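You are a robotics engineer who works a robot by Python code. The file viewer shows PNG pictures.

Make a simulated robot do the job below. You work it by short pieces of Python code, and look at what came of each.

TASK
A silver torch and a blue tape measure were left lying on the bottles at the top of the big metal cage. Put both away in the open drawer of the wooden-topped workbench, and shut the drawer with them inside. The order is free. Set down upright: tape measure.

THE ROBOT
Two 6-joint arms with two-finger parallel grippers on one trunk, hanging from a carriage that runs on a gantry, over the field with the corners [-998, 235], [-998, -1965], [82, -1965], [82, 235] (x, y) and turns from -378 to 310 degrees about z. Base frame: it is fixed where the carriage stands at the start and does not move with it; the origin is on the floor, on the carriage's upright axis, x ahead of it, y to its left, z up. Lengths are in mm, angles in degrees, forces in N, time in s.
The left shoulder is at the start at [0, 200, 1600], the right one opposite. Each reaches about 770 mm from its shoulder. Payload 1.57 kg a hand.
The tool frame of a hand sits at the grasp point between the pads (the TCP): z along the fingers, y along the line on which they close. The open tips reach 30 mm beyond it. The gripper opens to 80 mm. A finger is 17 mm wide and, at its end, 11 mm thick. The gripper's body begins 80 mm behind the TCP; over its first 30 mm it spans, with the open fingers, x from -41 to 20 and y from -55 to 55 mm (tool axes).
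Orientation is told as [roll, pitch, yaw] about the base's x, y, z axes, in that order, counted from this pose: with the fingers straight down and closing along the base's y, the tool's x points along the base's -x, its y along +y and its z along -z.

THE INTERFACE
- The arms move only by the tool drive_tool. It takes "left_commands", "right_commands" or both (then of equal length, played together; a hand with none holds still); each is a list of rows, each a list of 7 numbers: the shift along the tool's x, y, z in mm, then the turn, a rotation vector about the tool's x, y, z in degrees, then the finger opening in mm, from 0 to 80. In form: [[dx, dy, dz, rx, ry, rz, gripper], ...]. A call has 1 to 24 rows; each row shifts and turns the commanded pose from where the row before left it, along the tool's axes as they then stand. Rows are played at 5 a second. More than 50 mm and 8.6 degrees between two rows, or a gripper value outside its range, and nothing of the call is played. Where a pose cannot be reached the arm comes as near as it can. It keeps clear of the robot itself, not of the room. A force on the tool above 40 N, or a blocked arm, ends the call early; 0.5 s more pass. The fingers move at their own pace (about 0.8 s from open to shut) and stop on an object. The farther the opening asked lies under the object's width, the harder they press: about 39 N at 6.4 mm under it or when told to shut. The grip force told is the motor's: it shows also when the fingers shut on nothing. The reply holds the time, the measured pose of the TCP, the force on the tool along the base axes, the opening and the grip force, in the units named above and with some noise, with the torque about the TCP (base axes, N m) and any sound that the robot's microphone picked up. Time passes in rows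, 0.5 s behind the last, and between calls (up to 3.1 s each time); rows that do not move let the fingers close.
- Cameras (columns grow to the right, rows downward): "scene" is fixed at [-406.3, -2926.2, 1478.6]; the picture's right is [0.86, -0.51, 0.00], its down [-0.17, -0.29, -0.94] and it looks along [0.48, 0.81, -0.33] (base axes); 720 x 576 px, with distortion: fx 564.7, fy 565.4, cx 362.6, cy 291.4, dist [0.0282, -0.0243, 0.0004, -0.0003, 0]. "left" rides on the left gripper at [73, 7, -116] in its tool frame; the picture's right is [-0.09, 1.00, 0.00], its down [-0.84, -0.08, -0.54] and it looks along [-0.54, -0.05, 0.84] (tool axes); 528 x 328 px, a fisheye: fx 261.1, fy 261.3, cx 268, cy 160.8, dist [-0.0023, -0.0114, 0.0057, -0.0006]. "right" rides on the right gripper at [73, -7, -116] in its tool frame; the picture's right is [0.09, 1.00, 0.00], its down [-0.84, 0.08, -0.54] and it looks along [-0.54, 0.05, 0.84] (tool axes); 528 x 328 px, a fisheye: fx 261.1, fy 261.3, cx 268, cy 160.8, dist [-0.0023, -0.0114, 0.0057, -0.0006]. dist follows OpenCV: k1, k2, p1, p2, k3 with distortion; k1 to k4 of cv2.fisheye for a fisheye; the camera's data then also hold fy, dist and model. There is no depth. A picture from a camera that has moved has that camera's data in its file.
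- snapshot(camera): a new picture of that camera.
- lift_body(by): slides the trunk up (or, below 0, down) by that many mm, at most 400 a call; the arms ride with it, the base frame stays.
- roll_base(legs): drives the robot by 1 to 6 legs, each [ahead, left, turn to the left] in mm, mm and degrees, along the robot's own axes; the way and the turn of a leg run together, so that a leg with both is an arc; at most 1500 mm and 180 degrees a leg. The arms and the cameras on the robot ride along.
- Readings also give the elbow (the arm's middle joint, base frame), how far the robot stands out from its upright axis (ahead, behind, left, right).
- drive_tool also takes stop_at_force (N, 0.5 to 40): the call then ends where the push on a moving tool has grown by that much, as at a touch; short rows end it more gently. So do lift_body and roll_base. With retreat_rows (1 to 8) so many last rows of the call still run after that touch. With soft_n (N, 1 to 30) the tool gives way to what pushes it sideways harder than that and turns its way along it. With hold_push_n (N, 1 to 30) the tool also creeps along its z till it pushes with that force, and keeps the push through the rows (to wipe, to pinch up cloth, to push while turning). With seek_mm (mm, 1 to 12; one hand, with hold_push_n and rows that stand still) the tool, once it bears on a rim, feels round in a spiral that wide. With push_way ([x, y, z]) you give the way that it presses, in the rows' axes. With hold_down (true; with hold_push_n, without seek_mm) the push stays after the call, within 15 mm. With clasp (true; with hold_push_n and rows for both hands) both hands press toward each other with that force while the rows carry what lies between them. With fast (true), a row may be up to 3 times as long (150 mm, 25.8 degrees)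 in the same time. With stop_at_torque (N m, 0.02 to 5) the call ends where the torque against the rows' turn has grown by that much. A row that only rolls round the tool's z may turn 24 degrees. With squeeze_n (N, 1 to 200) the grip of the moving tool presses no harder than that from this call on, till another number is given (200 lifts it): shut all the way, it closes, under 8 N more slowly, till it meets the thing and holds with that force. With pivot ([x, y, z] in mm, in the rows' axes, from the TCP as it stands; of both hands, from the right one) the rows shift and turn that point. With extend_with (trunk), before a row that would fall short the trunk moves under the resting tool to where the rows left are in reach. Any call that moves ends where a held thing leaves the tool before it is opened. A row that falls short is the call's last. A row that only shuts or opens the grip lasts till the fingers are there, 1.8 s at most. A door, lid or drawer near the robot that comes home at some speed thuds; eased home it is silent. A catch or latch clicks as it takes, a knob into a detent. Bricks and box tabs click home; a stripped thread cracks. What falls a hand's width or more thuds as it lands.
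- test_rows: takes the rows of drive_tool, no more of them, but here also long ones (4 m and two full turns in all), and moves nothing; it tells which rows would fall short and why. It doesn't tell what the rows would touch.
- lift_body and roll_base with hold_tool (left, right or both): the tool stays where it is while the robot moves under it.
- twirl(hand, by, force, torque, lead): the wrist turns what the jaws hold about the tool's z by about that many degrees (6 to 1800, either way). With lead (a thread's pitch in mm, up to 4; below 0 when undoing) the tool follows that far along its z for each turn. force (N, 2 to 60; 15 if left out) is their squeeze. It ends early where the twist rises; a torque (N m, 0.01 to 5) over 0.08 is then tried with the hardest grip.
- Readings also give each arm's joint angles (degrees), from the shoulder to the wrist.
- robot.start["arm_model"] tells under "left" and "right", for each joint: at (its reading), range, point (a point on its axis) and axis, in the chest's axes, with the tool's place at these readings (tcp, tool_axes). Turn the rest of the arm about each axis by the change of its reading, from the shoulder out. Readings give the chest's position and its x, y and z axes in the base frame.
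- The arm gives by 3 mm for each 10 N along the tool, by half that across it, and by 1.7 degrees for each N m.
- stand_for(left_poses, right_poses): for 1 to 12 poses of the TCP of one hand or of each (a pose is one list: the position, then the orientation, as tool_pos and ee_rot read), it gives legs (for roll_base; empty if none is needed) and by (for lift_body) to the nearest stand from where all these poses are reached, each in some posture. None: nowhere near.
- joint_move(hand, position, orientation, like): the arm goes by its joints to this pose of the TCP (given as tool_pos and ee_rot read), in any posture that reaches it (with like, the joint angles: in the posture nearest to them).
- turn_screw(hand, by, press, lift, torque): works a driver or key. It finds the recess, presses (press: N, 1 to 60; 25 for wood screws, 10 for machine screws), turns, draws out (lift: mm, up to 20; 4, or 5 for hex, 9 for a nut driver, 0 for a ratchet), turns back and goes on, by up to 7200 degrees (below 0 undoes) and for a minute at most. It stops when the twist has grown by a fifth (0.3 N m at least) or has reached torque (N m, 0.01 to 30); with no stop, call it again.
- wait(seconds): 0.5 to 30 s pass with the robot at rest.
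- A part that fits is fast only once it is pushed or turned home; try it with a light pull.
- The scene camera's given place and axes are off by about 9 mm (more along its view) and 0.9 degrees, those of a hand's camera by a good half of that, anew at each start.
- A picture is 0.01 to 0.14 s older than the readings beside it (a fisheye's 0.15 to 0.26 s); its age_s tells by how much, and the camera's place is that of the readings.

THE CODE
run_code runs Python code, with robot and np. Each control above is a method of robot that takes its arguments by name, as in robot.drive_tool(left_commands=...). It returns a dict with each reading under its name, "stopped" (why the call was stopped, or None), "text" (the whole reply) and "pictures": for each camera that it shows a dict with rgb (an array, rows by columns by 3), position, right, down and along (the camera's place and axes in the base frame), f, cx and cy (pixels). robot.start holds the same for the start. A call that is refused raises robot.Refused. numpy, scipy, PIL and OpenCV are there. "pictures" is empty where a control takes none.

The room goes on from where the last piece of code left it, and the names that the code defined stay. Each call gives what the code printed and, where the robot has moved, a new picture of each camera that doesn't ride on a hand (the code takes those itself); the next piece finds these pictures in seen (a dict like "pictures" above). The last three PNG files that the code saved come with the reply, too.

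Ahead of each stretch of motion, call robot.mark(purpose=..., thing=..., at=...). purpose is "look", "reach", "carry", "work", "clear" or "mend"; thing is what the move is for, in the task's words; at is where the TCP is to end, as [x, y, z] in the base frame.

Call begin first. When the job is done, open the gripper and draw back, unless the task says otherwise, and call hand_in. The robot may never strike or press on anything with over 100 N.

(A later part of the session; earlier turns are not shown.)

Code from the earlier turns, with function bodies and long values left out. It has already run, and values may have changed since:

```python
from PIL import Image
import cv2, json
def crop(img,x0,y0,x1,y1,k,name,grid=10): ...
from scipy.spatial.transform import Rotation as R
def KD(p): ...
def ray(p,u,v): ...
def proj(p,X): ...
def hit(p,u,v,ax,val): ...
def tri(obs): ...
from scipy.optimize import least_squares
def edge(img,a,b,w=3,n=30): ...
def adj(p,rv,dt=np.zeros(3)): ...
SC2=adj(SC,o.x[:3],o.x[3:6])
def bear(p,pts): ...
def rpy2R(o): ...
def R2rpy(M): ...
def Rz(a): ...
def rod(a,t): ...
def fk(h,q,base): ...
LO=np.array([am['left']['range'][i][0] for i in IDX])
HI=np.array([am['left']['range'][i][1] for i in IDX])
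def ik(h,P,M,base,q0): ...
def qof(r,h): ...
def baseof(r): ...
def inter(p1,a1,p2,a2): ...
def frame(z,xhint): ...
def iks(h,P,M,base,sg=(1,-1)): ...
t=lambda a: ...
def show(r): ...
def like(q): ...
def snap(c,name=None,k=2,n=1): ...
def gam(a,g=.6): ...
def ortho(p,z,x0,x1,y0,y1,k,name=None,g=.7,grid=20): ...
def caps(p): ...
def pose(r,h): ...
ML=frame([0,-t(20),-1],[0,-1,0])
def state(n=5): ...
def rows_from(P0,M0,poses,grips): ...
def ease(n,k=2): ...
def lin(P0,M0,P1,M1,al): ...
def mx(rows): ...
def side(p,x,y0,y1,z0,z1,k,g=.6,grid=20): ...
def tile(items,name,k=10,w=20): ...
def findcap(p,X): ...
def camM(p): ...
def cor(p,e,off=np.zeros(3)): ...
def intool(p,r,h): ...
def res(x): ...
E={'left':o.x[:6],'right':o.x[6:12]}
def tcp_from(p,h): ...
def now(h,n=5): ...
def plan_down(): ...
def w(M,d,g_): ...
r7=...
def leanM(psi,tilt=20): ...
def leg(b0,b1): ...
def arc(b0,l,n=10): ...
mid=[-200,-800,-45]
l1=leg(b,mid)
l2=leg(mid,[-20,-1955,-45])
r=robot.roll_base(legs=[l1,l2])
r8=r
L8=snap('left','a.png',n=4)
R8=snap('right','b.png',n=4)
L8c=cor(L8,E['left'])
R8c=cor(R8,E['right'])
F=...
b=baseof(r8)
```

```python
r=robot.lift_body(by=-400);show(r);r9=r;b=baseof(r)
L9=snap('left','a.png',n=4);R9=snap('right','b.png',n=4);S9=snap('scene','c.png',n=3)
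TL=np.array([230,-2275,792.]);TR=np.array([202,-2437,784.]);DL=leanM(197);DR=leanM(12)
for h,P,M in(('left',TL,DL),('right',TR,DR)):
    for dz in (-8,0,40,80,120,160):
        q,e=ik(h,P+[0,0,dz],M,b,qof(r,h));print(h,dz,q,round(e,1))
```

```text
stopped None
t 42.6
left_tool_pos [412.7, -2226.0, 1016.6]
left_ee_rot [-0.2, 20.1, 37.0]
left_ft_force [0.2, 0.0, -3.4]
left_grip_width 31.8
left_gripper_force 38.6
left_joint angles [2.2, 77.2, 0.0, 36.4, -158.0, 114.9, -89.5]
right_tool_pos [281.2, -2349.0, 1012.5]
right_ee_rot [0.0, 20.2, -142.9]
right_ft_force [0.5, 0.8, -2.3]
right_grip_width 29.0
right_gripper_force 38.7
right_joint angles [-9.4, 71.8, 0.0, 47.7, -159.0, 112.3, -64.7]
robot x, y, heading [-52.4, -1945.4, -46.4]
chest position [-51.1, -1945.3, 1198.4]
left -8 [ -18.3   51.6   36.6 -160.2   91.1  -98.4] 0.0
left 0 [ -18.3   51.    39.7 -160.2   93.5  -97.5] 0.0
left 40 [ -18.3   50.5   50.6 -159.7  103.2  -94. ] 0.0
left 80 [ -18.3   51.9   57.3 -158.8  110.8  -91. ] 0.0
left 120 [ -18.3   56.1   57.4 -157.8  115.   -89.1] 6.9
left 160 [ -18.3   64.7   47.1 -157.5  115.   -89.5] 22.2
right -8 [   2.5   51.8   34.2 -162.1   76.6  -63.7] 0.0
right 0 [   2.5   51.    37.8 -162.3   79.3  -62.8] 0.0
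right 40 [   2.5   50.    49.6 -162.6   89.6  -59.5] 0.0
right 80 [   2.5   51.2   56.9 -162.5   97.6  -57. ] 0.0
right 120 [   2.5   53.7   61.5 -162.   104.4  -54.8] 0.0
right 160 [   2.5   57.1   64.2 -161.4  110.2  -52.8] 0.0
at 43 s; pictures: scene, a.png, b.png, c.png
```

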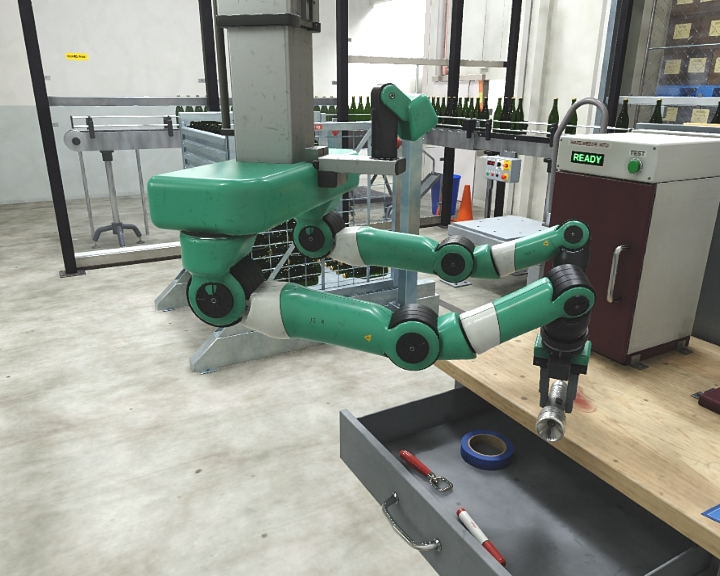

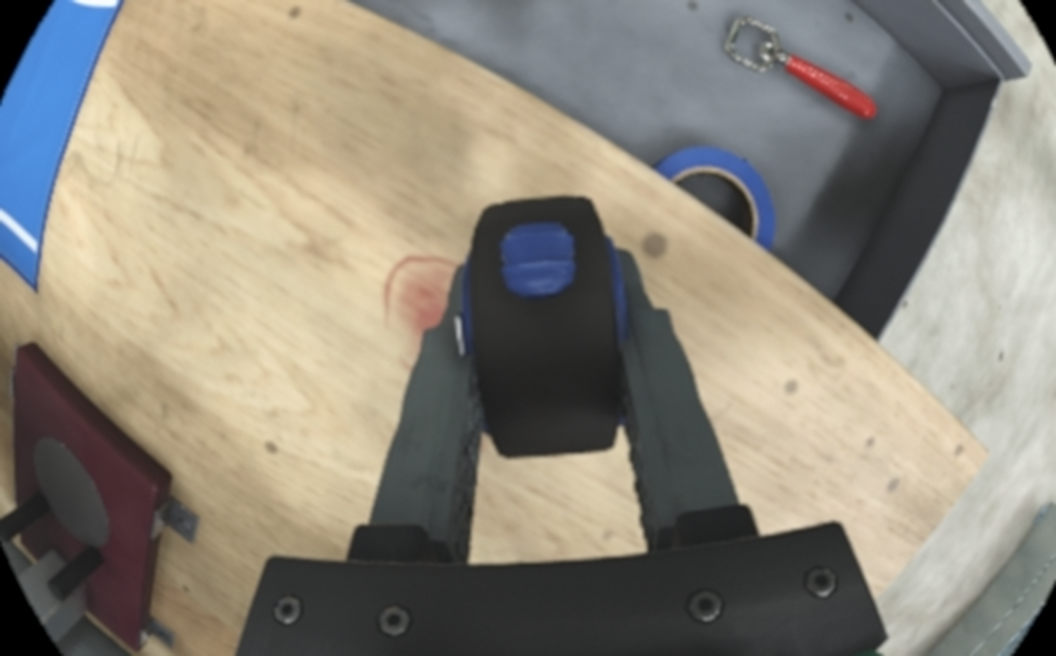

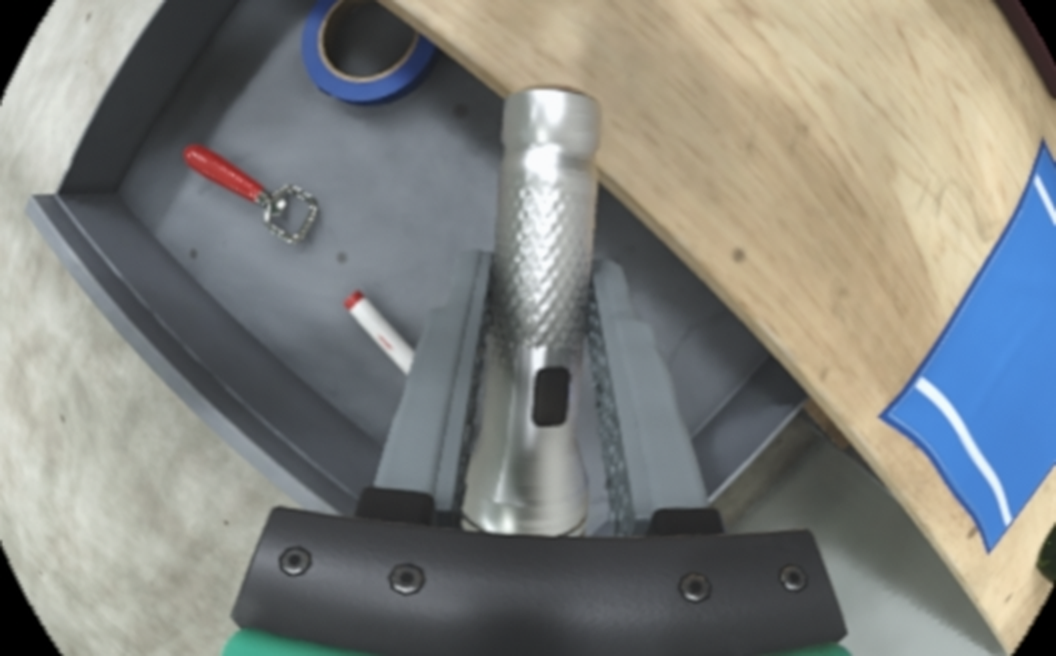

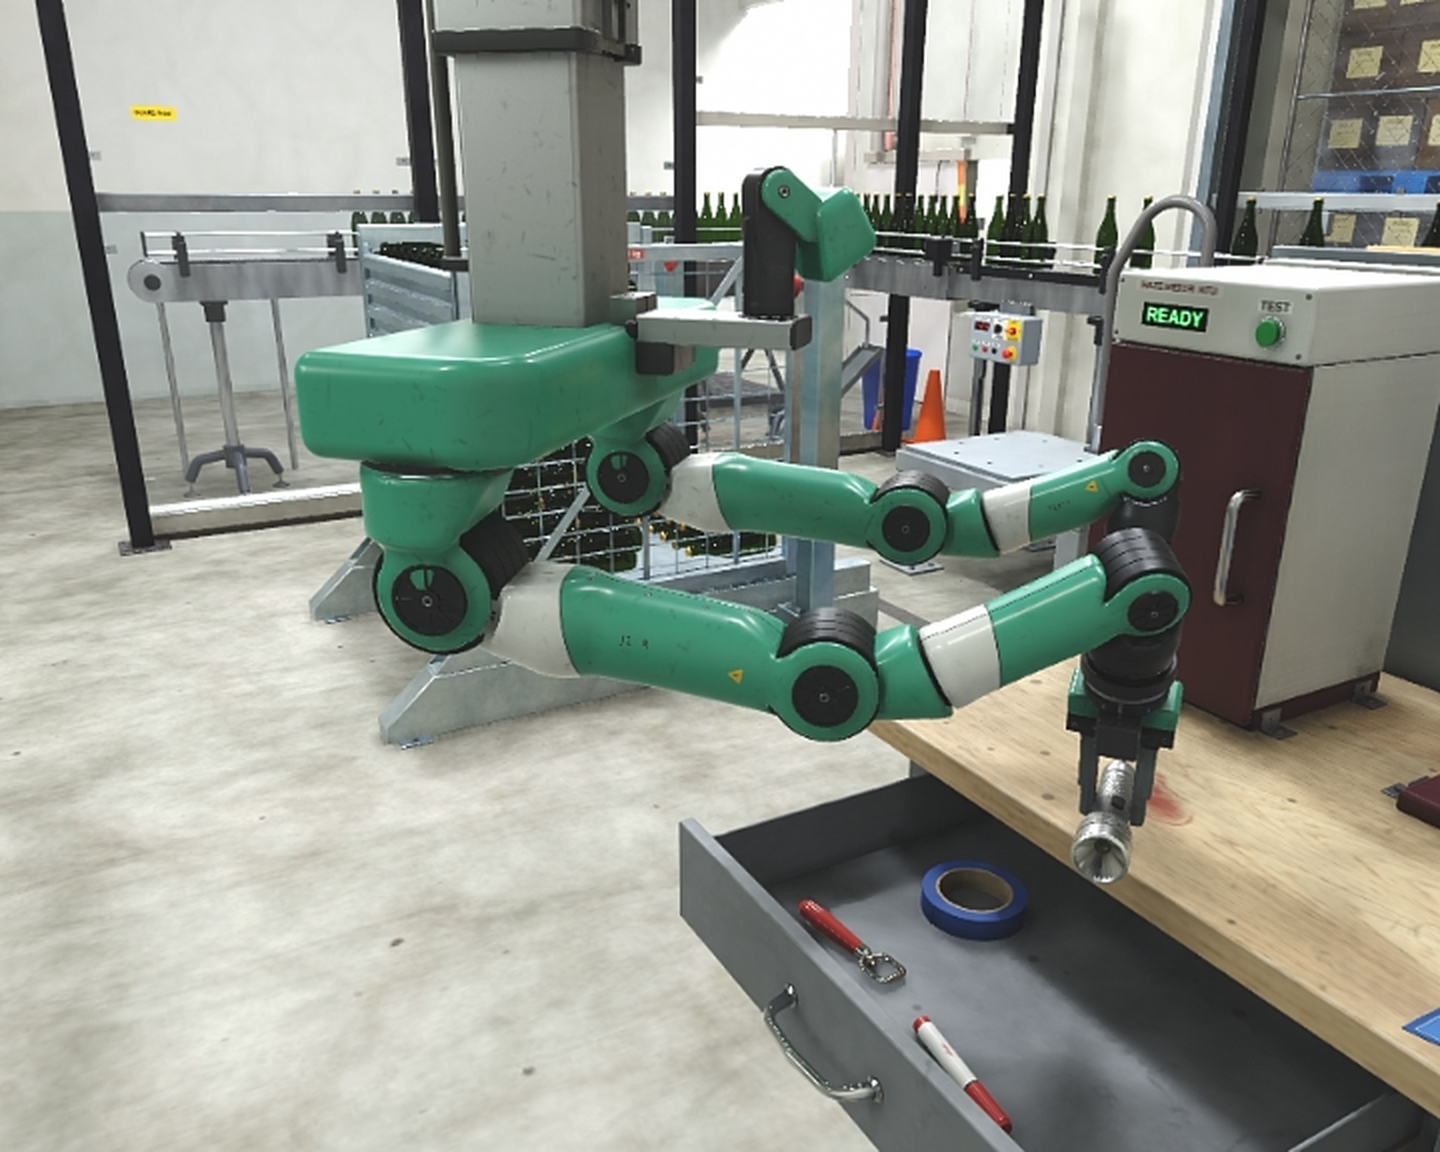

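```python
L9c=cor(L9,E['left']);R9c=cor(R9,E['right'])
print(tri([(SC2,458.5,503),(L9c,346,2.8),(R9c,170.8,128.5)]),tri([(SC2,516.5,478.8),(R9c,229.8,55)]),'knot',tri([(SC2,523.3,397.8),(R8c,239.3,49),(L9c,327,122)]))
print('edge',hit(L9c,176,0,2,899),hit(L9c,439,170,2,899),hit(R9c,400,188,2,899),'front',tri([(SC2,340,411),(R9c,13,104),(L9c,515,33)]))
def ikp(h,P,M,base,q0,m6=113):
    def f(q):
        p,m,_=fk(h,q,base);return np.r_[(p-P)*5,np.degrees(R.from_matrix(m@M.T).as_rotvec())]
    hi=HI.copy();hi[4]=m6;lo=LO.copy();lo[3]=-163;lo[2]=25
    return least_squares(f,np.clip(q0,lo+.01,hi-.01),bounds=(lo,hi),max_nfev=80).x
def bez(cp,al):
    cp=np.array(cp,float);ts=np.linspace(0,1,200)
    from scipy.special import comb
    n=len(cp)-1;B=sum(comb(n,i)*(ts**i*(1-ts)**(n-i))[:,None]*cp[i] for i in range(n+1))
    sL=np.r_[0,np.cumsum(np.linalg.norm(np.diff(B,axis=0),axis=1))];sL/=sL[-1]
    return np.array([[np.interp(a,sL,B[:,k]) for k in range(3)] for a in al])
def path(h,cps,M1,al,grips,r,exact_end=True,ral=None,verbose=True):
    P0,M0=now(h);q=qof(r,h);base=baseof(r)
    Ps=bez([P0]+cps,al);Ms=[m for p,m in lin(P0,M0,P0,M1,al if ral is None else ral)];ps=[]
    for P,M in zip(Ps,Ms):
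        q=ikp(h,P,M,base,q);m=fk(h,q,base)[1];m=R.from_matrix(m).as_matrix();ps.append((P,m))
        if verbose:print(h[0],P,q,round(np.degrees(R.from_matrix(m@M.T).magnitude()),1))
    if exact_end: ps[-1]=(Ps[-1],M1)
    return rows_from(P0,M0,ps,grips),ps
al=ease(14)
rl,pl=path('left',[[260,-2270,1005],[230,-2278,990],TL+[0,0,22]],DL,al,[0]*14,r)
rr,pr=path('right',[[210,-2430,1005],[202,-2437,970],TR+[0,0,22]],DR,al,[0]*14,r)
print(mx(rl),mx(rr),[round(np.linalg.norm(a[0]-c[0])) for a,c in zip(pl,pr)])
cm=dict(left_commands=rl,right_commands=rr);print(robot.test_rows(**cm)['text'])
```

```text
(array([  181.6, -2239.6,   748.6]), [0.3, 1.6, 1.6]) (array([  329.8, -2238.8,   749.4]), [0.1, 0.1]) knot (array([  373.3, -2193. ,   900.2]), [0.2, 1.0, 0.8])
edge [  341.1 -2391.3   899. ] [  341. -2051.   899.] [  342.3 -2500.6   899. ] front (array([   53.5, -1993.1,   853.4]), [0.9, 2.9, 2.2])
l [  403.  -2229.   1016.8] [   1.1   80.6   28.5 -158.3  113.   -90.7] 2.5
l [  385.3 -2234.1  1015.1] [  -0.7   81.8   25.1 -158.4  113.   -90.8] 4.8
l [  358.8 -2241.7  1012.2] [   1.2   79.1   25.  -145.3  113.   -90.6] 14.6
l [  332.4 -2249.2  1008. ] [   1.1   76.5   25.  -137.2  113.   -90.4] 22.6
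l [  306.5 -2256.5  1001.6] [  -0.6   74.6   25.  -133.4  113.   -90.1] 26.9
l [  281.9 -2263.3   991. ] [  -3.7   73.6   25.  -134.3  113.   -89.8] 26.8
l [  261.  -2269.    973.9] [  -8.6   73.7   25.  -141.9  113.   -89.2] 20.9
l [  246.7 -2272.6   950.6] [ -16.3   74.2   25.5 -158.1  113.   -88. ] 13.4
l [  238.3 -2274.6   924.3] [ -16.9   67.7   34.  -157.3  113.   -88. ] 11.3
l [  233.8 -2275.4   897. ] [ -16.7   57.3   50.5 -155.3  113.   -87. ] 5.8
l [  231.4 -2275.6   869.4] [ -18.1   50.8   58.9 -158.7  110.2  -87.8] 0.0
l [  230.3 -2275.4   841.7] [ -18.3   50.1   53.6 -159.4  105.1  -91.5] 0.0
l [  230.  -2275.1   823.2] [ -18.3   50.2   49.1 -159.8  101.3  -94.1] 0.0
l [  230. -2275.   814.] [ -18.3   50.4   46.4 -159.9   99.2  -95.5] 0.0
r [  276.5 -2355.4  1011.3] [  -8.6   71.6   48.2 -159.1  112.6  -64.8] 0.0
r [  266.3 -2366.9  1009.7] [  -6.8   71.9   47.2 -158.7  113.   -65.3] 1.1
r [  251.  -2383.8  1005.7] [  -4.2   72.5   44.8 -158.2  113.   -66.2] 2.7
r [  236.3 -2400.1   998.1] [  -1.8   71.5   45.1 -158.   113.   -66.7] 3.3
r [  223.5 -2414.1   985. ] [   0.3   68.    49.8 -157.9  113.   -66.2] 2.2
r [  214.4 -2424.1   966.2] [   1.3   63.3   55.9 -159.2  112.1  -65.2] 0.0
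r [  208.9 -2430.    944.5] [   2.2   60.7   56.2 -159.7  109.6  -65. ] 0.0
r [  205.7 -2433.3   921.8] [   2.6   58.2   56.1 -160.2  106.6  -64.4] 0.0
r [  203.9 -2435.2   898.7] [   2.8   55.9   55.4 -160.8  103.2  -63.8] 0.0
r [  202.9 -2436.2   875.6] [   2.8   53.8   54.1 -161.3   99.4  -63. ] 0.0
r [  202.3 -2436.7   852.4] [   2.8   52.1   52.  -161.8   95.2  -62.3] 0.0
r [  202.1 -2436.9   829.2] [   2.7   50.8   49.1 -162.2   90.6  -61.5] 0.0
r [  202.  -2437.    813.7] [   2.6   50.2   46.6 -162.5   87.2  -61.1] 0.0
r [  202. -2437.   806.] [   2.5   50.1   45.1 -162.6   85.4  -60.8] 0.0
(np.float64(27.7), np.float64(16.7)) (np.float64(23.2), np.float64(3.5)) [179, 178, 179, 179, 179, 176, 172, 168, 166, 165, 165, 164, 165, 165]
every row is in reach
at 43 s; pictures: scene
```

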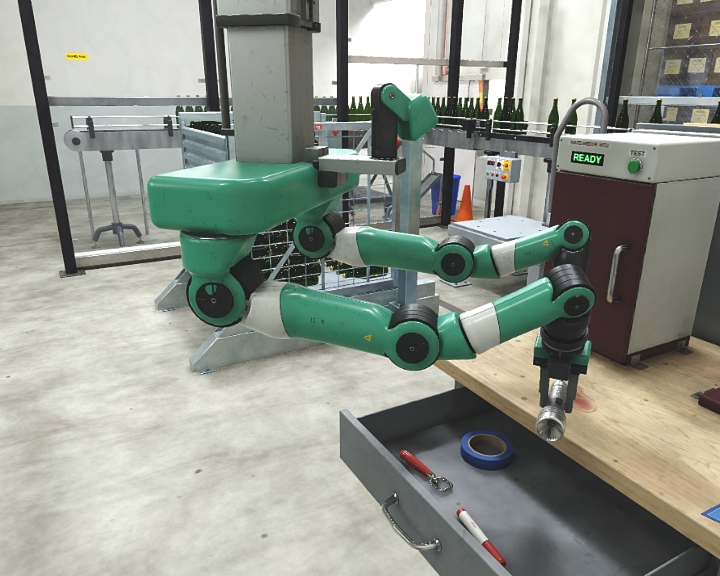

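```python
TL=np.array([232,-2287,789.]);TR=np.array([195,-2443,781.]);DL=leanM(195);DR=leanM(11)
al=ease(14)
rl,pl=path('left',[[290,-2320,1000],[226,-2322,985],[232,-2290,900],TL+[0,0,20]],DL,al,[0]*14,r,ral=np.minimum(1,al*1.6))
rr,pr=path('right',[[200,-2465,1005],[190,-2470,960],TR+[0,0,20]],DR,al,[0]*14,r,ral=np.minimum(1,al*1.4))
print(mx(rl),mx(rr),[round(np.linalg.norm(a[0]-c[0])) for a,c in zip(pl,pr)])
box=np.array([[x,y,z] for x in np.linspace(-41,20,5) for y in np.linspace(-55,55,7) for z in(-80,-110,-130)]+[[73+x,y,-116+z] for x in(-20,20) for y in(-25,25) for z in(-20,20)])
from scipy.spatial.distance import cdist
print('gap',[round(cdist(a[0]+box@a[1].T,c[0]+box@c[1].T).min()) for a,c in zip(pl,pr)])
tape_pts=np.array([ML.T@np.array([x,y,z]) for x in(-21,21) for y in(-38,35) for z in(-42,25)])
def bench_gap(X): return np.min(np.hypot(np.maximum(0,341-X[:,0]),np.maximum(0,np.maximum(X[:,2]-900,862-X[:,2]))))
print('bench',[round(bench_gap(p+np.r_[box,tape_pts]@m.T)) for p,m in pl])
cm=dict(left_commands=rl,right_commands=rr);print(robot.test_rows(**cm)['text'])
```

```text
l [  404.2 -2232.3  1016.4] [   1.    79.6   30.8 -158.3  113.   -90.5] 1.2
l [  388.7 -2243.6  1014.1] [  -1.1   79.1   31.6 -158.3  113.   -90.3] 1.0
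l [  365.  -2259.7  1010.1] [  -4.2   78.    33.1 -158.3  113.   -90. ] 0.6
l [  340.7 -2274.5  1005.1] [  -7.4   76.5   35.2 -158.3  113.   -89.6] 0.0
l [  315.9 -2287.5   998.2] [ -10.4   76.    34.8 -158.5  112.1  -89.9] 0.0
l [  291. -2298.   988.] [ -13.3   74.7   35.2 -158.6  111.3  -90.3] 0.0
l [  267.7 -2304.2   972.2] [ -15.9   72.2   37.  -158.7  110.8  -90.9] 0.0
l [  249.8 -2305.    949.7] [ -17.8   68.8   39.3 -158.9  110.1  -92.4] 0.0
l [  239.3 -2301.8   923.1] [ -18.7   64.7   42.  -159.1  109.   -93.4] 0.0
l [  234.2 -2297.1   895. ] [ -19.    60.7   43.9 -159.3  107.   -93.9] 0.0
l [  232.3 -2292.5   866.5] [ -19.    57.9   43.1 -159.7  103.6  -95.2] 0.0
l [  231.9 -2289.    837.8] [ -18.8   56.4   39.4 -160.1   98.8  -97.2] 0.0
l [  232.  -2287.4   818.6] [ -18.8   56.5   34.5 -160.2   94.3  -98.9] 0.0
l [  232. -2287.   809.] [ -18.7   57.2   30.8 -160.3   91.4 -100. ] 0.0
r [  276.7 -2356.5  1011.4] [  -8.5   71.8   47.8 -159.2  112.4  -64.7] 0.0
r [  266.9 -2370.3  1010. ] [  -6.7   71.1   49.1 -159.1  112.8  -64.3] 0.0
r [  252.1 -2390.9  1006.7] [  -4.1   70.3   50.2 -159.1  113.   -63.8] 0.0
r [  237.4 -2410.8  1000.9] [  -1.5   69.3   50.9 -159.2  112.6  -63.5] 0.0
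r [  223.2 -2429.4   990.8] [   0.9   68.1   51.2 -159.5  111.6  -63.3] 0.0
r [  210.8 -2444.3   974.5] [   2.9   66.    51.7 -159.9  109.8  -63. ] 0.0
r [  202.2 -2453.1   952.3] [   4.1   63.1   52.7 -160.4  107.5  -62. ] 0.0
r [  197.4 -2456.3   927.5] [   4.6   59.8   54.  -161.   104.8  -60.5] 0.0
r [  195.1 -2456.1   902.1] [   4.6   56.4   55.  -161.7  101.7  -58.5] 0.0
r [  194.1 -2454.1   876.7] [   4.4   53.7   54.6 -162.3   98.2  -57.7] 0.0
r [  194.  -2450.9   851.4] [   4.2   51.9   52.3 -162.4   94.2  -58.8] 0.0
r [  194.3 -2447.1   826.2] [   3.9   50.5   49.  -162.5   89.7  -59.9] 0.0
r [  194.7 -2444.4   809.4] [   3.7   49.9   46.2 -162.6   86.3  -60.7] 0.0
r [  195. -2443.   801.] [   3.5   49.7   44.6 -162.5   84.6  -61.1] 0.0
(np.float64(28.9), np.float64(3.0)) (np.float64(25.5), np.float64(3.0)) [178, 176, 173, 171, 170, 167, 164, 162, 162, 163, 164, 163, 162, 161]
gap [72, 65, 56, 51, 53, 61, 72, 71, 72, 76, 77, 76, 74, 73]
bench [74, 72, 68, 63, 56, 47, 45, 52, 62, 63, 41, 31, 23, 21]
every row is in reach
at 43 s; pictures: scene
```

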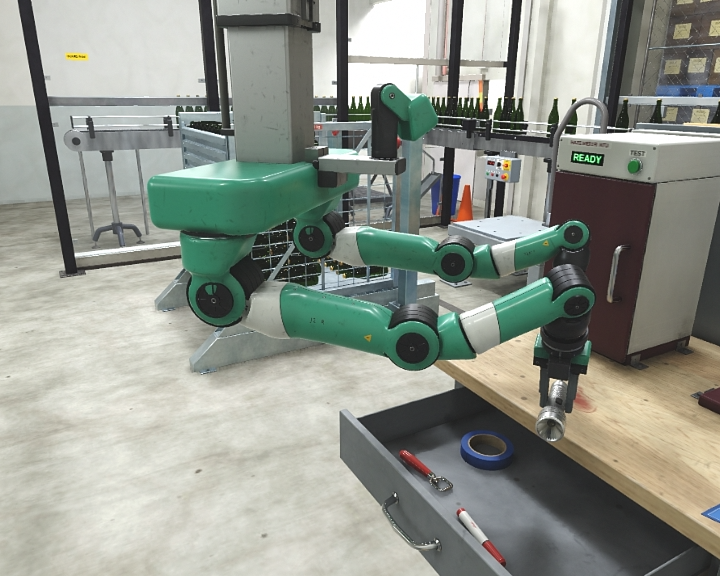

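```python
TL=np.array([229,-2277,789.]);TR=np.array([195,-2443,781.])
print(ik('left',TL-[0,0,8],DL,b,qof(r,'left')),ik('right',TR-[0,0,8],DR,b,qof(r,'right')))
rl,pl=path('left',[[290,-2320,1000],[226,-2324,985],[229,-2285,900],TL+[0,0,18]],DL,al,[0]*14,r,ral=np.minimum(1,al*1.6),verbose=False)
rr,pr=path('right',[[200,-2465,1005],[190,-2470,960],TR+[0,0,18]],DR,al,[0]*14,r,ral=np.minimum(1,al*1.4),verbose=False)
cm=dict(left_commands=rl,right_commands=rr);tr=robot.test_rows(**cm)['text'];print(tr,mx(rl),mx(rr))
if tr.startswith('every'):
    robot.mark(purpose='carry',thing='tape measure and torch, into the open drawer',at=TL.tolist())
    r=robot.drive_tool(**cm);show(r);r10=r
    L10=snap('left','a.png',n=3);R10=snap('right','b.png',n=3);S10=snap('scene',n=4)
    crop(S10['rgb'],420,370,640,576,5,'c.png',20)
```

```text
(array([ -18.6,   54.2,   30.2, -160.3,   88.2, -101.3]), np.float64(5.2894133021691415e-12)) (array([   3.5,   51.5,   34.1, -162.1,   76.2,  -63.8]), np.float64(9.249460852735832e-13))
every row is in reach (np.float64(29.3), np.float64(3.0)) (np.float64(25.7), np.float64(3.0))
stopped None
t 45.9
left_tool_pos [230.1, -2278.9, 804.8]
left_ee_rot [0.0, 19.8, 14.9]
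left_ft_force [-0.1, 0.2, -3.1]
left_grip_width 31.8
left_gripper_force 38.3
left_joint angles [-18.6, 51.9, 0.0, 41.0, -160.3, 96.0, -98.5]
right_tool_pos [195.2, -2441.9, 796.2]
right_ee_rot [0.1, 19.8, -168.8]
right_ft_force [-0.2, 0.0, -1.4]
right_grip_width 29.0
right_gripper_force 38.5
right_joint angles [3.4, 49.5, 0.0, 43.8, -162.6, 83.5, -61.4]
robot x, y, heading [-52.4, -1945.4, -46.4]
chest position [-51.0, -1945.3, 1198.4]
  + left joints allow a turn about the tool's z of [70.0, -270.0]
  + right joints allow a turn about the tool's z of [230.0, -110.0]
at 46 s; pictures: scene, a.png, b.png, c.png
```

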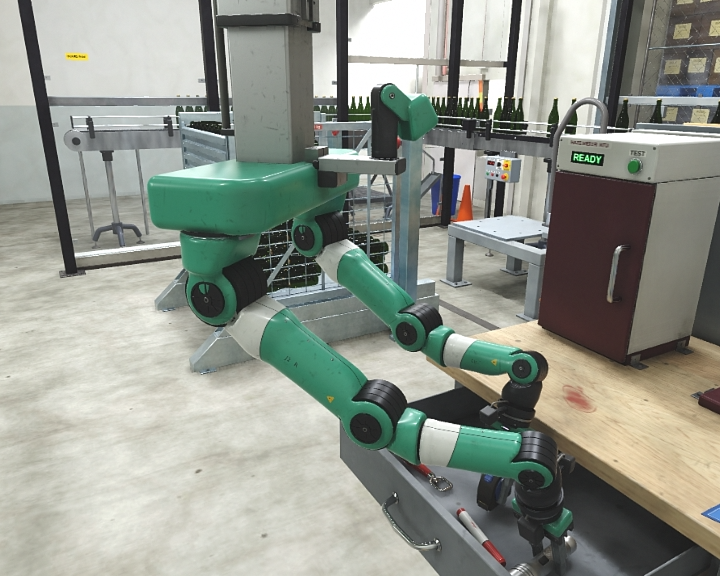

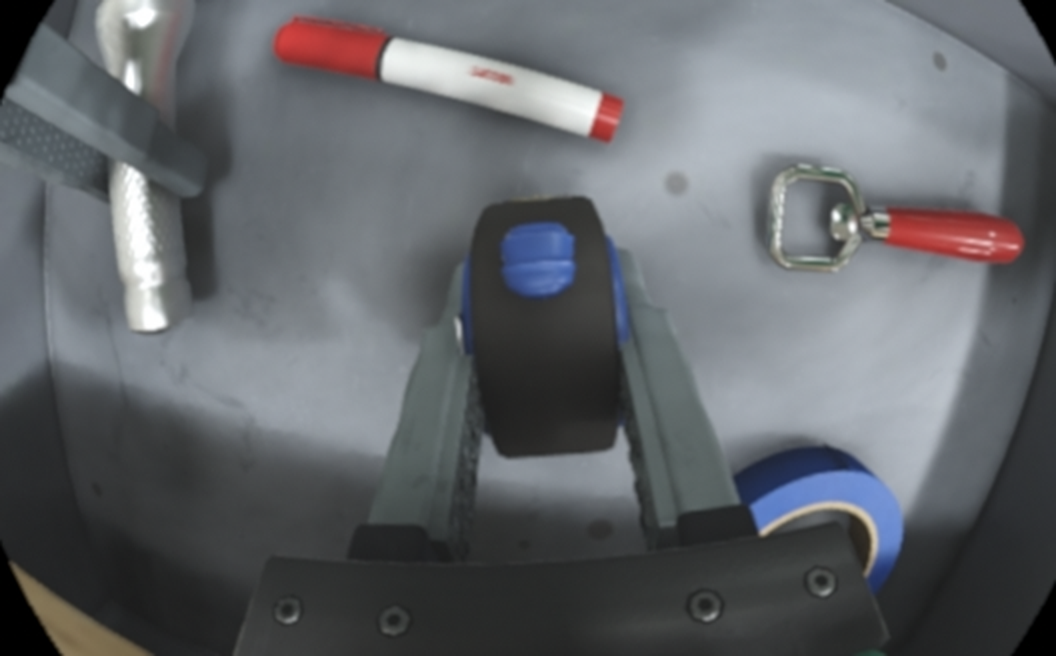

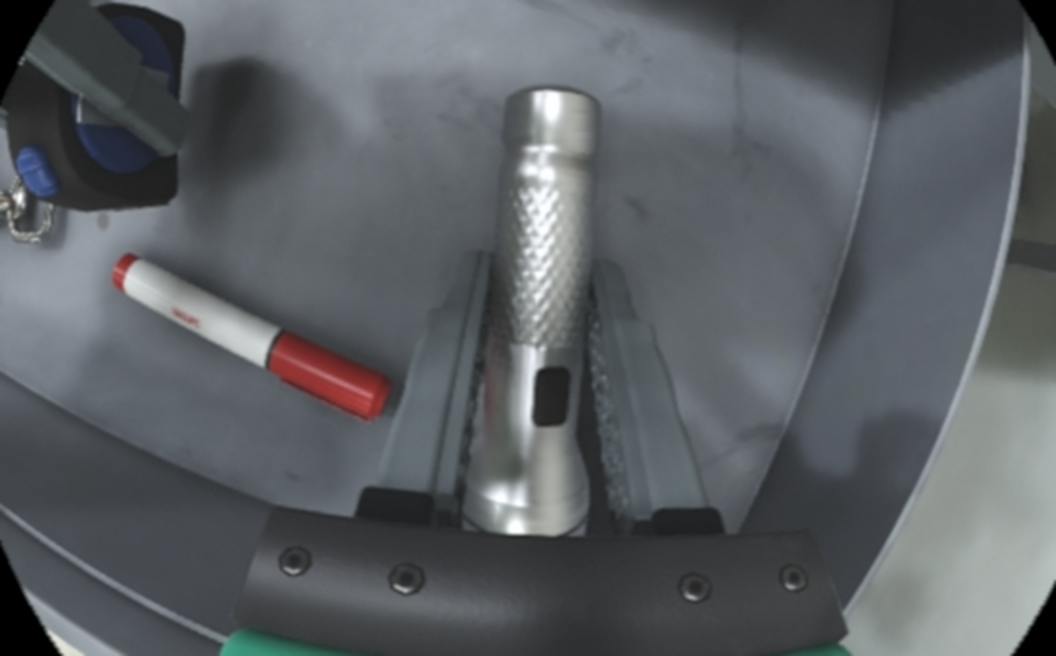

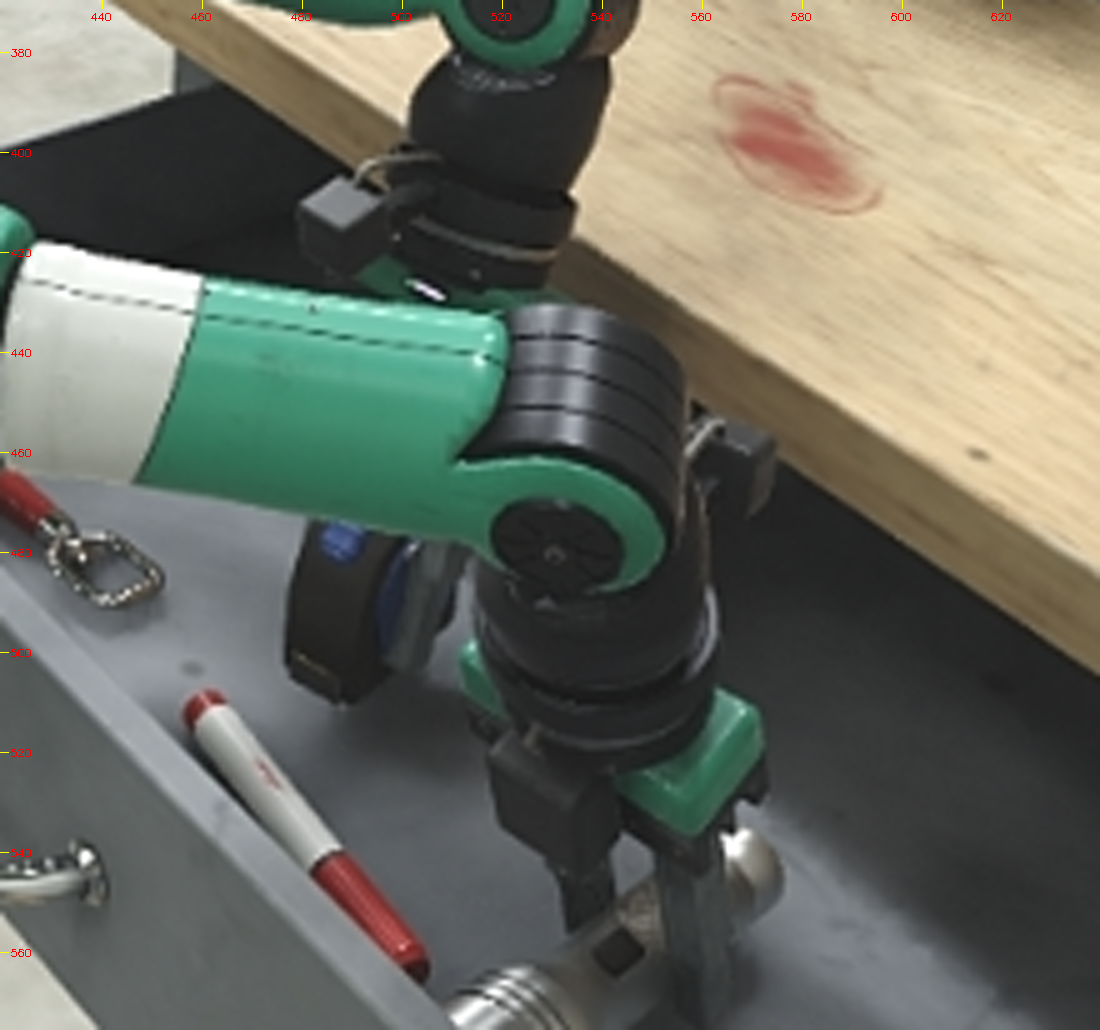

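```python
L10c=cor(L10,E['left']);R10c=cor(R10,E['right'])
PL,MLn=now('left');PR,MRn=now('right');print(PL,PR)
def vplane(p,C,u,a0,a1,z0,z1,k,g=.55):
    zs=np.arange(z1,z0,-1/k);as_=np.arange(a0,a1,1/k);A_,Z=np.meshgrid(as_,zs)
    X=np.c_[C[0]+u[0]*A_.ravel(),C[1]+u[1]*A_.ravel(),Z.ravel()]
    uv=proj(p,X).reshape(*Z.shape,2).astype(np.float32);im=np.ascontiguousarray(gam(cv2.remap(p['rgb'],uv[...,0],uv[...,1],cv2.INTER_CUBIC),g))
    for z in range(z0,z1,10):
        cv2.putText(im,str(z),(2,int((z1-z)*k)+4),0,.4,(255,0,0),1)
        for a in range(a0,a1,10): cv2.drawMarker(im,(int((a-a0)*k),int((z1-z)*k)),(255,60,60),0,5,1)
    for a in range(a0,a1,20): cv2.putText(im,str(a),(int((a-a0)*k)-8,12),0,.4,(255,0,0),1)
    return im
uL=np.array([np.cos(np.radians(15)),np.sin(np.radians(15))]);nL=np.array([uL[1],-uL[0]])
Image.fromarray(vplane(R10c,PL[:2]+nL*16,uL,-60,60,740,850,7)).save('a.png')
uR=np.array([np.cos(np.radians(11)),np.sin(np.radians(11))])
Image.fromarray(vplane(L10c,PR[:2],uR,-110,90,730,830,6,.9)).save('b.png')
print(tri([(L10c,337.8,91.3),(R9c,170.8,128.5),(SC2,458.5,503),(R10c,51,110)]))
```

```text
[  228.2 -2277.1   804.7] [  195.6 -2444.    796. ]
(array([  180.5, -2240.7,   747.3]), [2.2, 1.0, 2.2, 2.7])
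at 46 s; pictures: a.png, b.png
```

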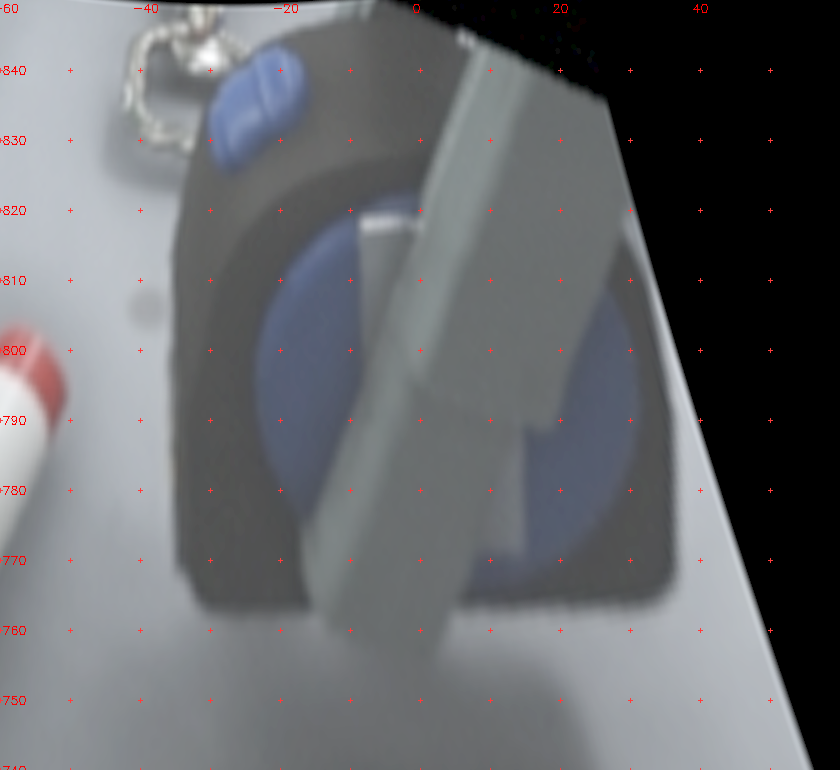

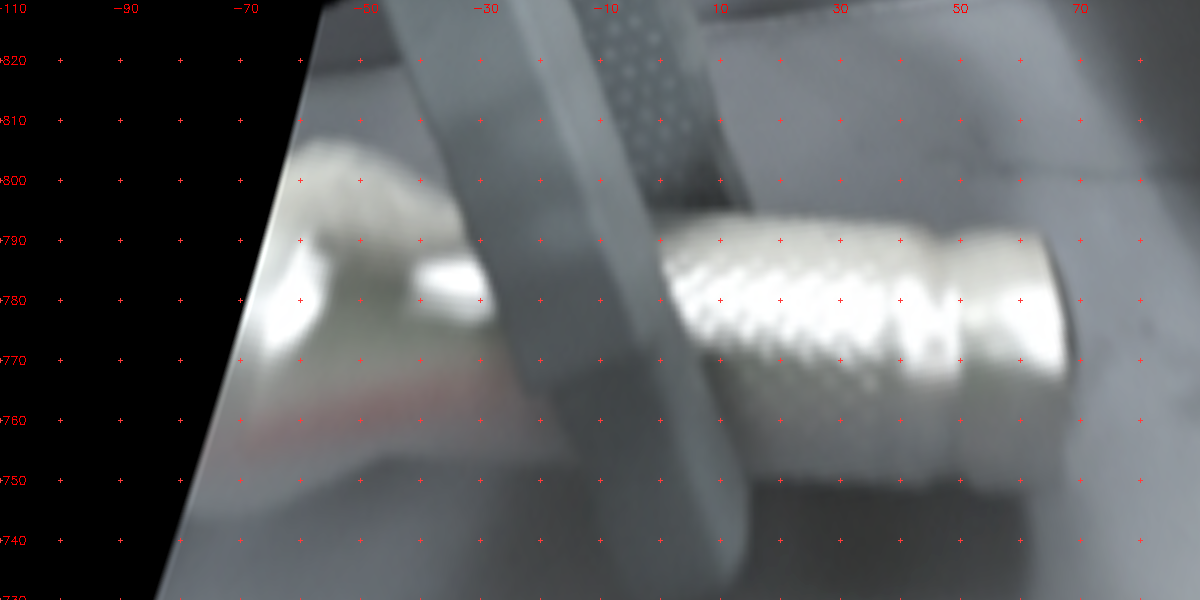

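```python
stp=[3,3,2]+[1.3]*10
r=robot.drive_tool(left_commands=[w(DL,[0,0,-x],0) for x in stp],right_commands=[w(DR,[0,0,-x],0) for x in stp],stop_at_force=2.5)
show(r);print(r['left_torque'],r['right_torque'])
```

```text
stopped stopped in row 13 (right hand): the force on the tool changed by as much as was asked; the commanded pose now lies on the row's line, as far along as the tool got
t 49.0
left_tool_pos [228.1, -2276.6, 788.6]
left_ee_rot [0.0, 19.8, 14.9]
left_ft_force [0.4, -0.3, -2.2]
left_grip_width 31.8
left_gripper_force 38.6
left_joint angles [-18.6, 52.5, 0.0, 35.4, -160.5, 91.3, -100.2]
right_tool_pos [194.9, -2442.1, 781.1]
right_ee_rot [0.2, 20.1, -169.0]
right_ft_force [0.7, 0.2, -1.4]
right_grip_width 29.0
right_gripper_force 38.9
right_joint angles [3.4, 50.2, 0.0, 38.5, -162.4, 79.1, -62.8]
robot x, y, heading [-52.4, -1945.4, -46.4]
chest position [-51.1, -1945.2, 1198.3]
  + left joints allow a turn about the tool's z of [70.0, -270.0]
  + right joints allow a turn about the tool's z of [230.0, -110.0]
  + stopped in row 13 (right hand) the force on the tool changed by as much as was asked; the commanded pose now lies on the row's line, as far along as the tool got
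[-0.01, -0.03, -0.01] [0.01, -0.06, -0.02]
at 49 s; pictures: scene
```

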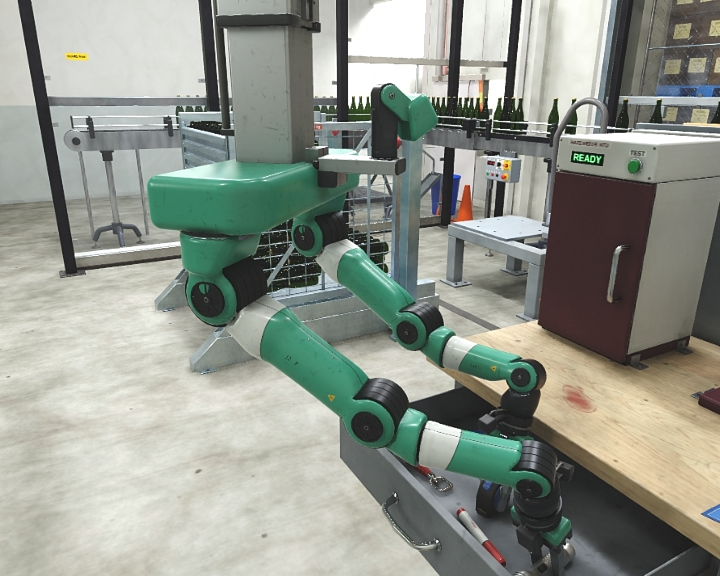

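```python
r=robot.drive_tool(left_commands=[w(DL,[0,0,-.9],0)]*8,stop_at_force=2.5)
show(r);print(r['left_torque'],r['right_torque'])
L11=snap('left','a.png',n=3);R11=snap('right','b.png',n=3);S11=snap('scene',n=4)
crop(S11['rgb'],420,420,640,576,5,'c.png',20)
print(now('left')[0],now('right')[0])
```

```text
stopped stopped in row 5 (left hand): the force on the tool changed by as much as was asked; the commanded pose now lies on the row's line, as far along as the tool got
t 50.5
left_tool_pos [228.9, -2275.6, 787.4]
left_ee_rot [0.0, 19.8, 14.9]
left_ft_force [-0.6, 0.4, -2.4]
left_grip_width 31.8
left_gripper_force 38.6
left_joint angles [-18.5, 52.5, 0.0, 35.3, -160.5, 91.2, -100.3]
right_tool_pos [194.8, -2441.7, 781.0]
right_ee_rot [0.2, 20.1, -169.0]
right_ft_force [-0.4, 0.1, -1.1]
right_grip_width 29.0
right_gripper_force 39.2
right_joint angles [3.4, 50.0, 0.0, 39.0, -162.4, 79.3, -62.7]
robot x, y, heading [-52.4, -1945.4, -46.4]
chest position [-51.0, -1945.3, 1198.3]
  + left joints allow a turn about the tool's z of [70.0, -270.0]
  + stopped in row 5 (left hand) the force on the tool changed by as much as was asked; the commanded pose now lies on the row's line, as far along as the tool got
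[-0.03, -0.03, 0.02] [0.03, -0.06, 0.01]
[  228.4 -2275.4   787.2] [  194.5 -2442.6   780.4]
at 50 s; pictures: scene, a.png, b.png, c.png
```

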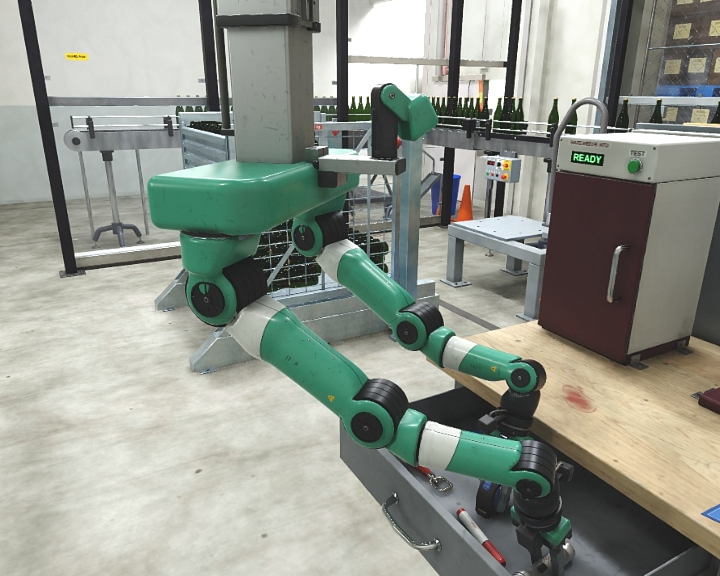

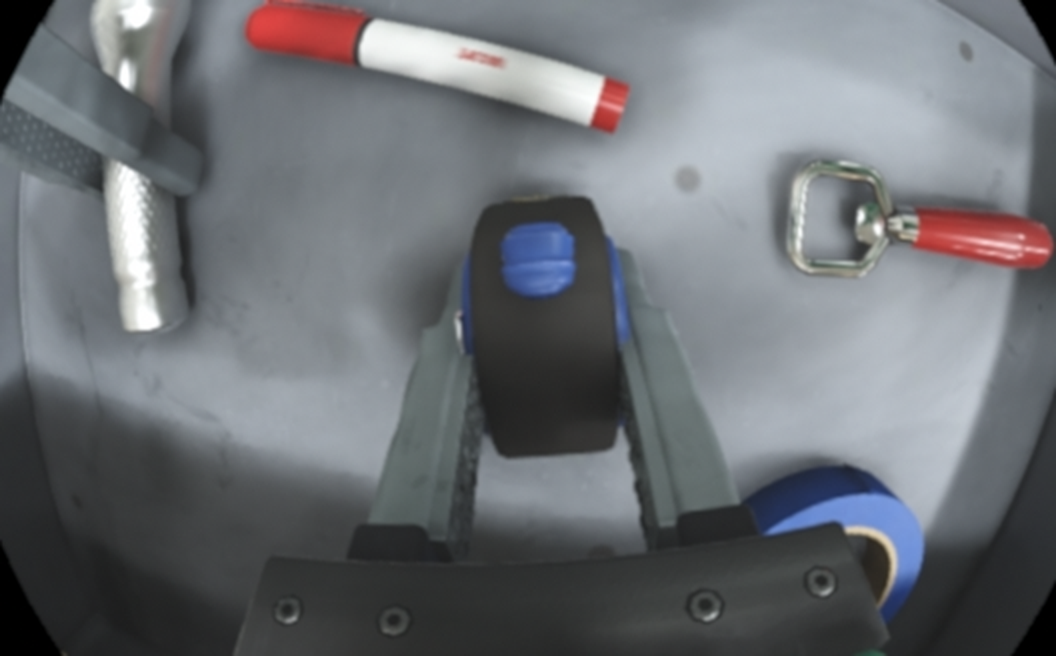

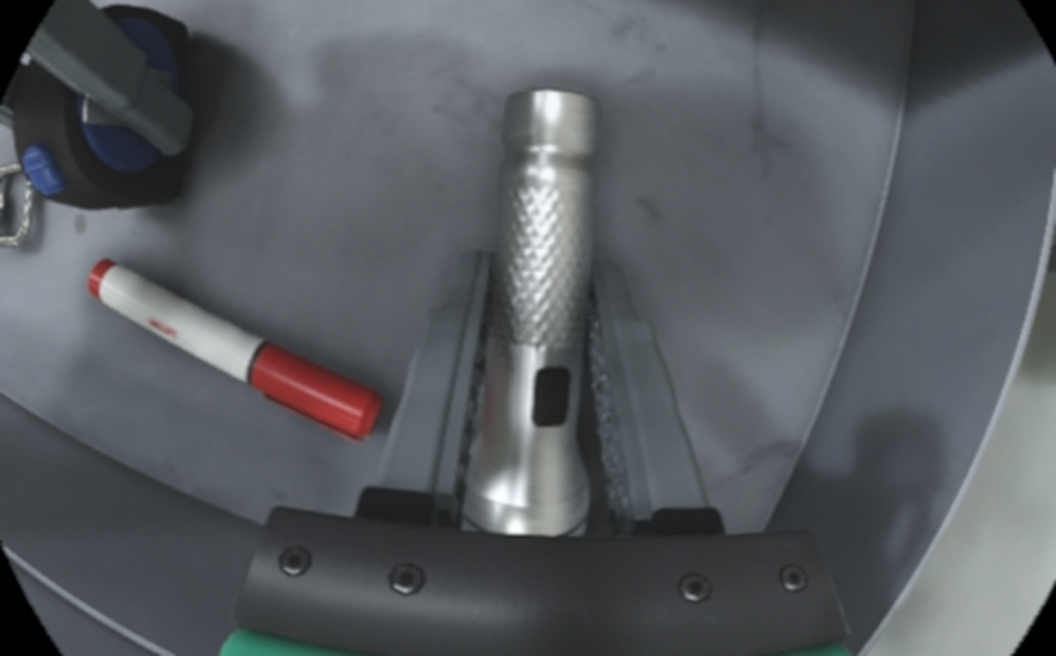

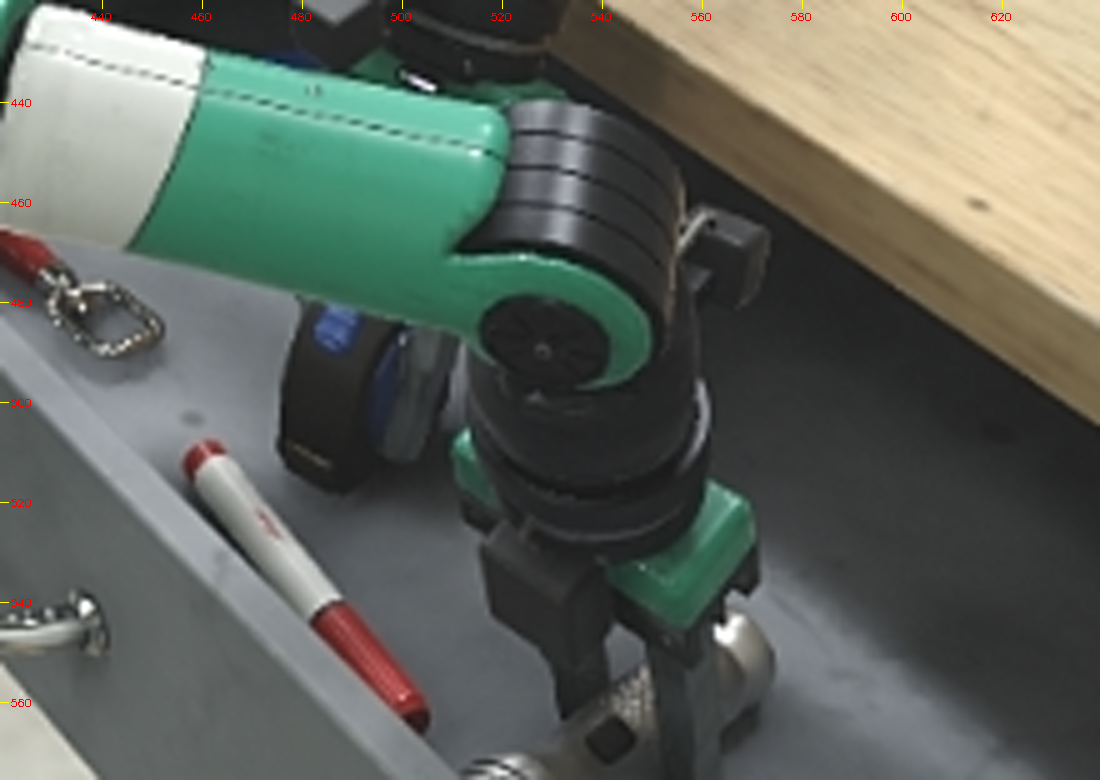

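```python
robot.mark(purpose='clear',thing='tape measure and torch in the drawer',at=[240,-2290,910])
r=robot.drive_tool(left_commands=[w(DL,[0,0,0],58)],right_commands=[w(DR,[0,0,0],52)]);show(r)
L12=snap('left','a.png',n=3);R12=snap('right','b.png',n=3)
MP=leanM(-20,60);tipP=lambda x:np.array([x,-2385,795.])-MP[:,2]*30
q=qof(r,'right')
for x in (25,55,150,250,340,390):
    q,e=ik('right',tipP(x),MP,b,q);print(x,q,round(e,1),fk('right',q,b)[2][2])
print('leg',hit(SC2,455,383,1,-1935),hit(SC2,455,383,1,-1915),'near leg',hit(SC2,716,570,2,835))
```

```text
stopped None
t 51.2
left_tool_pos [230.7, -2276.2, 786.6]
left_ee_rot [0.0, 19.8, 14.9]
left_ft_force [-0.6, -0.1, 0.0]
left_grip_width 57.7
left_gripper_force 0.1
left_joint angles [-18.5, 52.8, 0.0, 34.5, -160.5, 90.8, -100.5]
right_tool_pos [194.9, -2441.8, 781.1]
right_ee_rot [0.2, 20.1, -169.0]
right_ft_force [0.0, 0.6, -0.1]
right_grip_width 52.0
right_gripper_force 0.0
right_joint angles [3.4, 49.9, 0.0, 39.0, -162.4, 79.3, -62.7]
robot x, y, heading [-52.4, -1945.4, -46.4]
chest position [-50.9, -1945.5, 1198.4]
  + left_mean force [-0.22, -0.01, -0.73]
  + right_mean force [-0.01, 0.02, -0.27]
  + left joints allow a turn about the tool's z of [70.0, -270.0]
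  + right joints allow a turn about the tool's z of [230.0, -110.0]
25 [  40.3   -7.9  113.  -125.7   78.4  -64.8] 0.0 [ -196.1 -2074.2   893.7]
55 [  32.8   -7.2  112.3 -128.8   72.7  -60.3] 0.0 [ -196.6 -2078.    893.7]
150 [  12.2   -0.7  105.5 -140.5   58.2  -45.2] 0.0 [ -180.3 -2108.2   895.1]
250 [  -2.8   11.2   90.4 -152.    47.5  -32.1] 0.0 [ -129.2 -2146.2   907.8]
340 [ -11.8   25.8   68.  -158.5   36.6  -25. ] 0.0 [  -62.3 -2175.    940.2]
390 [ -15.5   37.2   47.5 -158.7   26.8  -24.7] 0.0 [  -15.6 -2190.8   977.4]
leg [  405.  -1935.    802.6] [  421.5 -1915.    788.8] near leg [  353.  -2610.9   835. ]
at 51 s; pictures: scene, a.png, b.png
```

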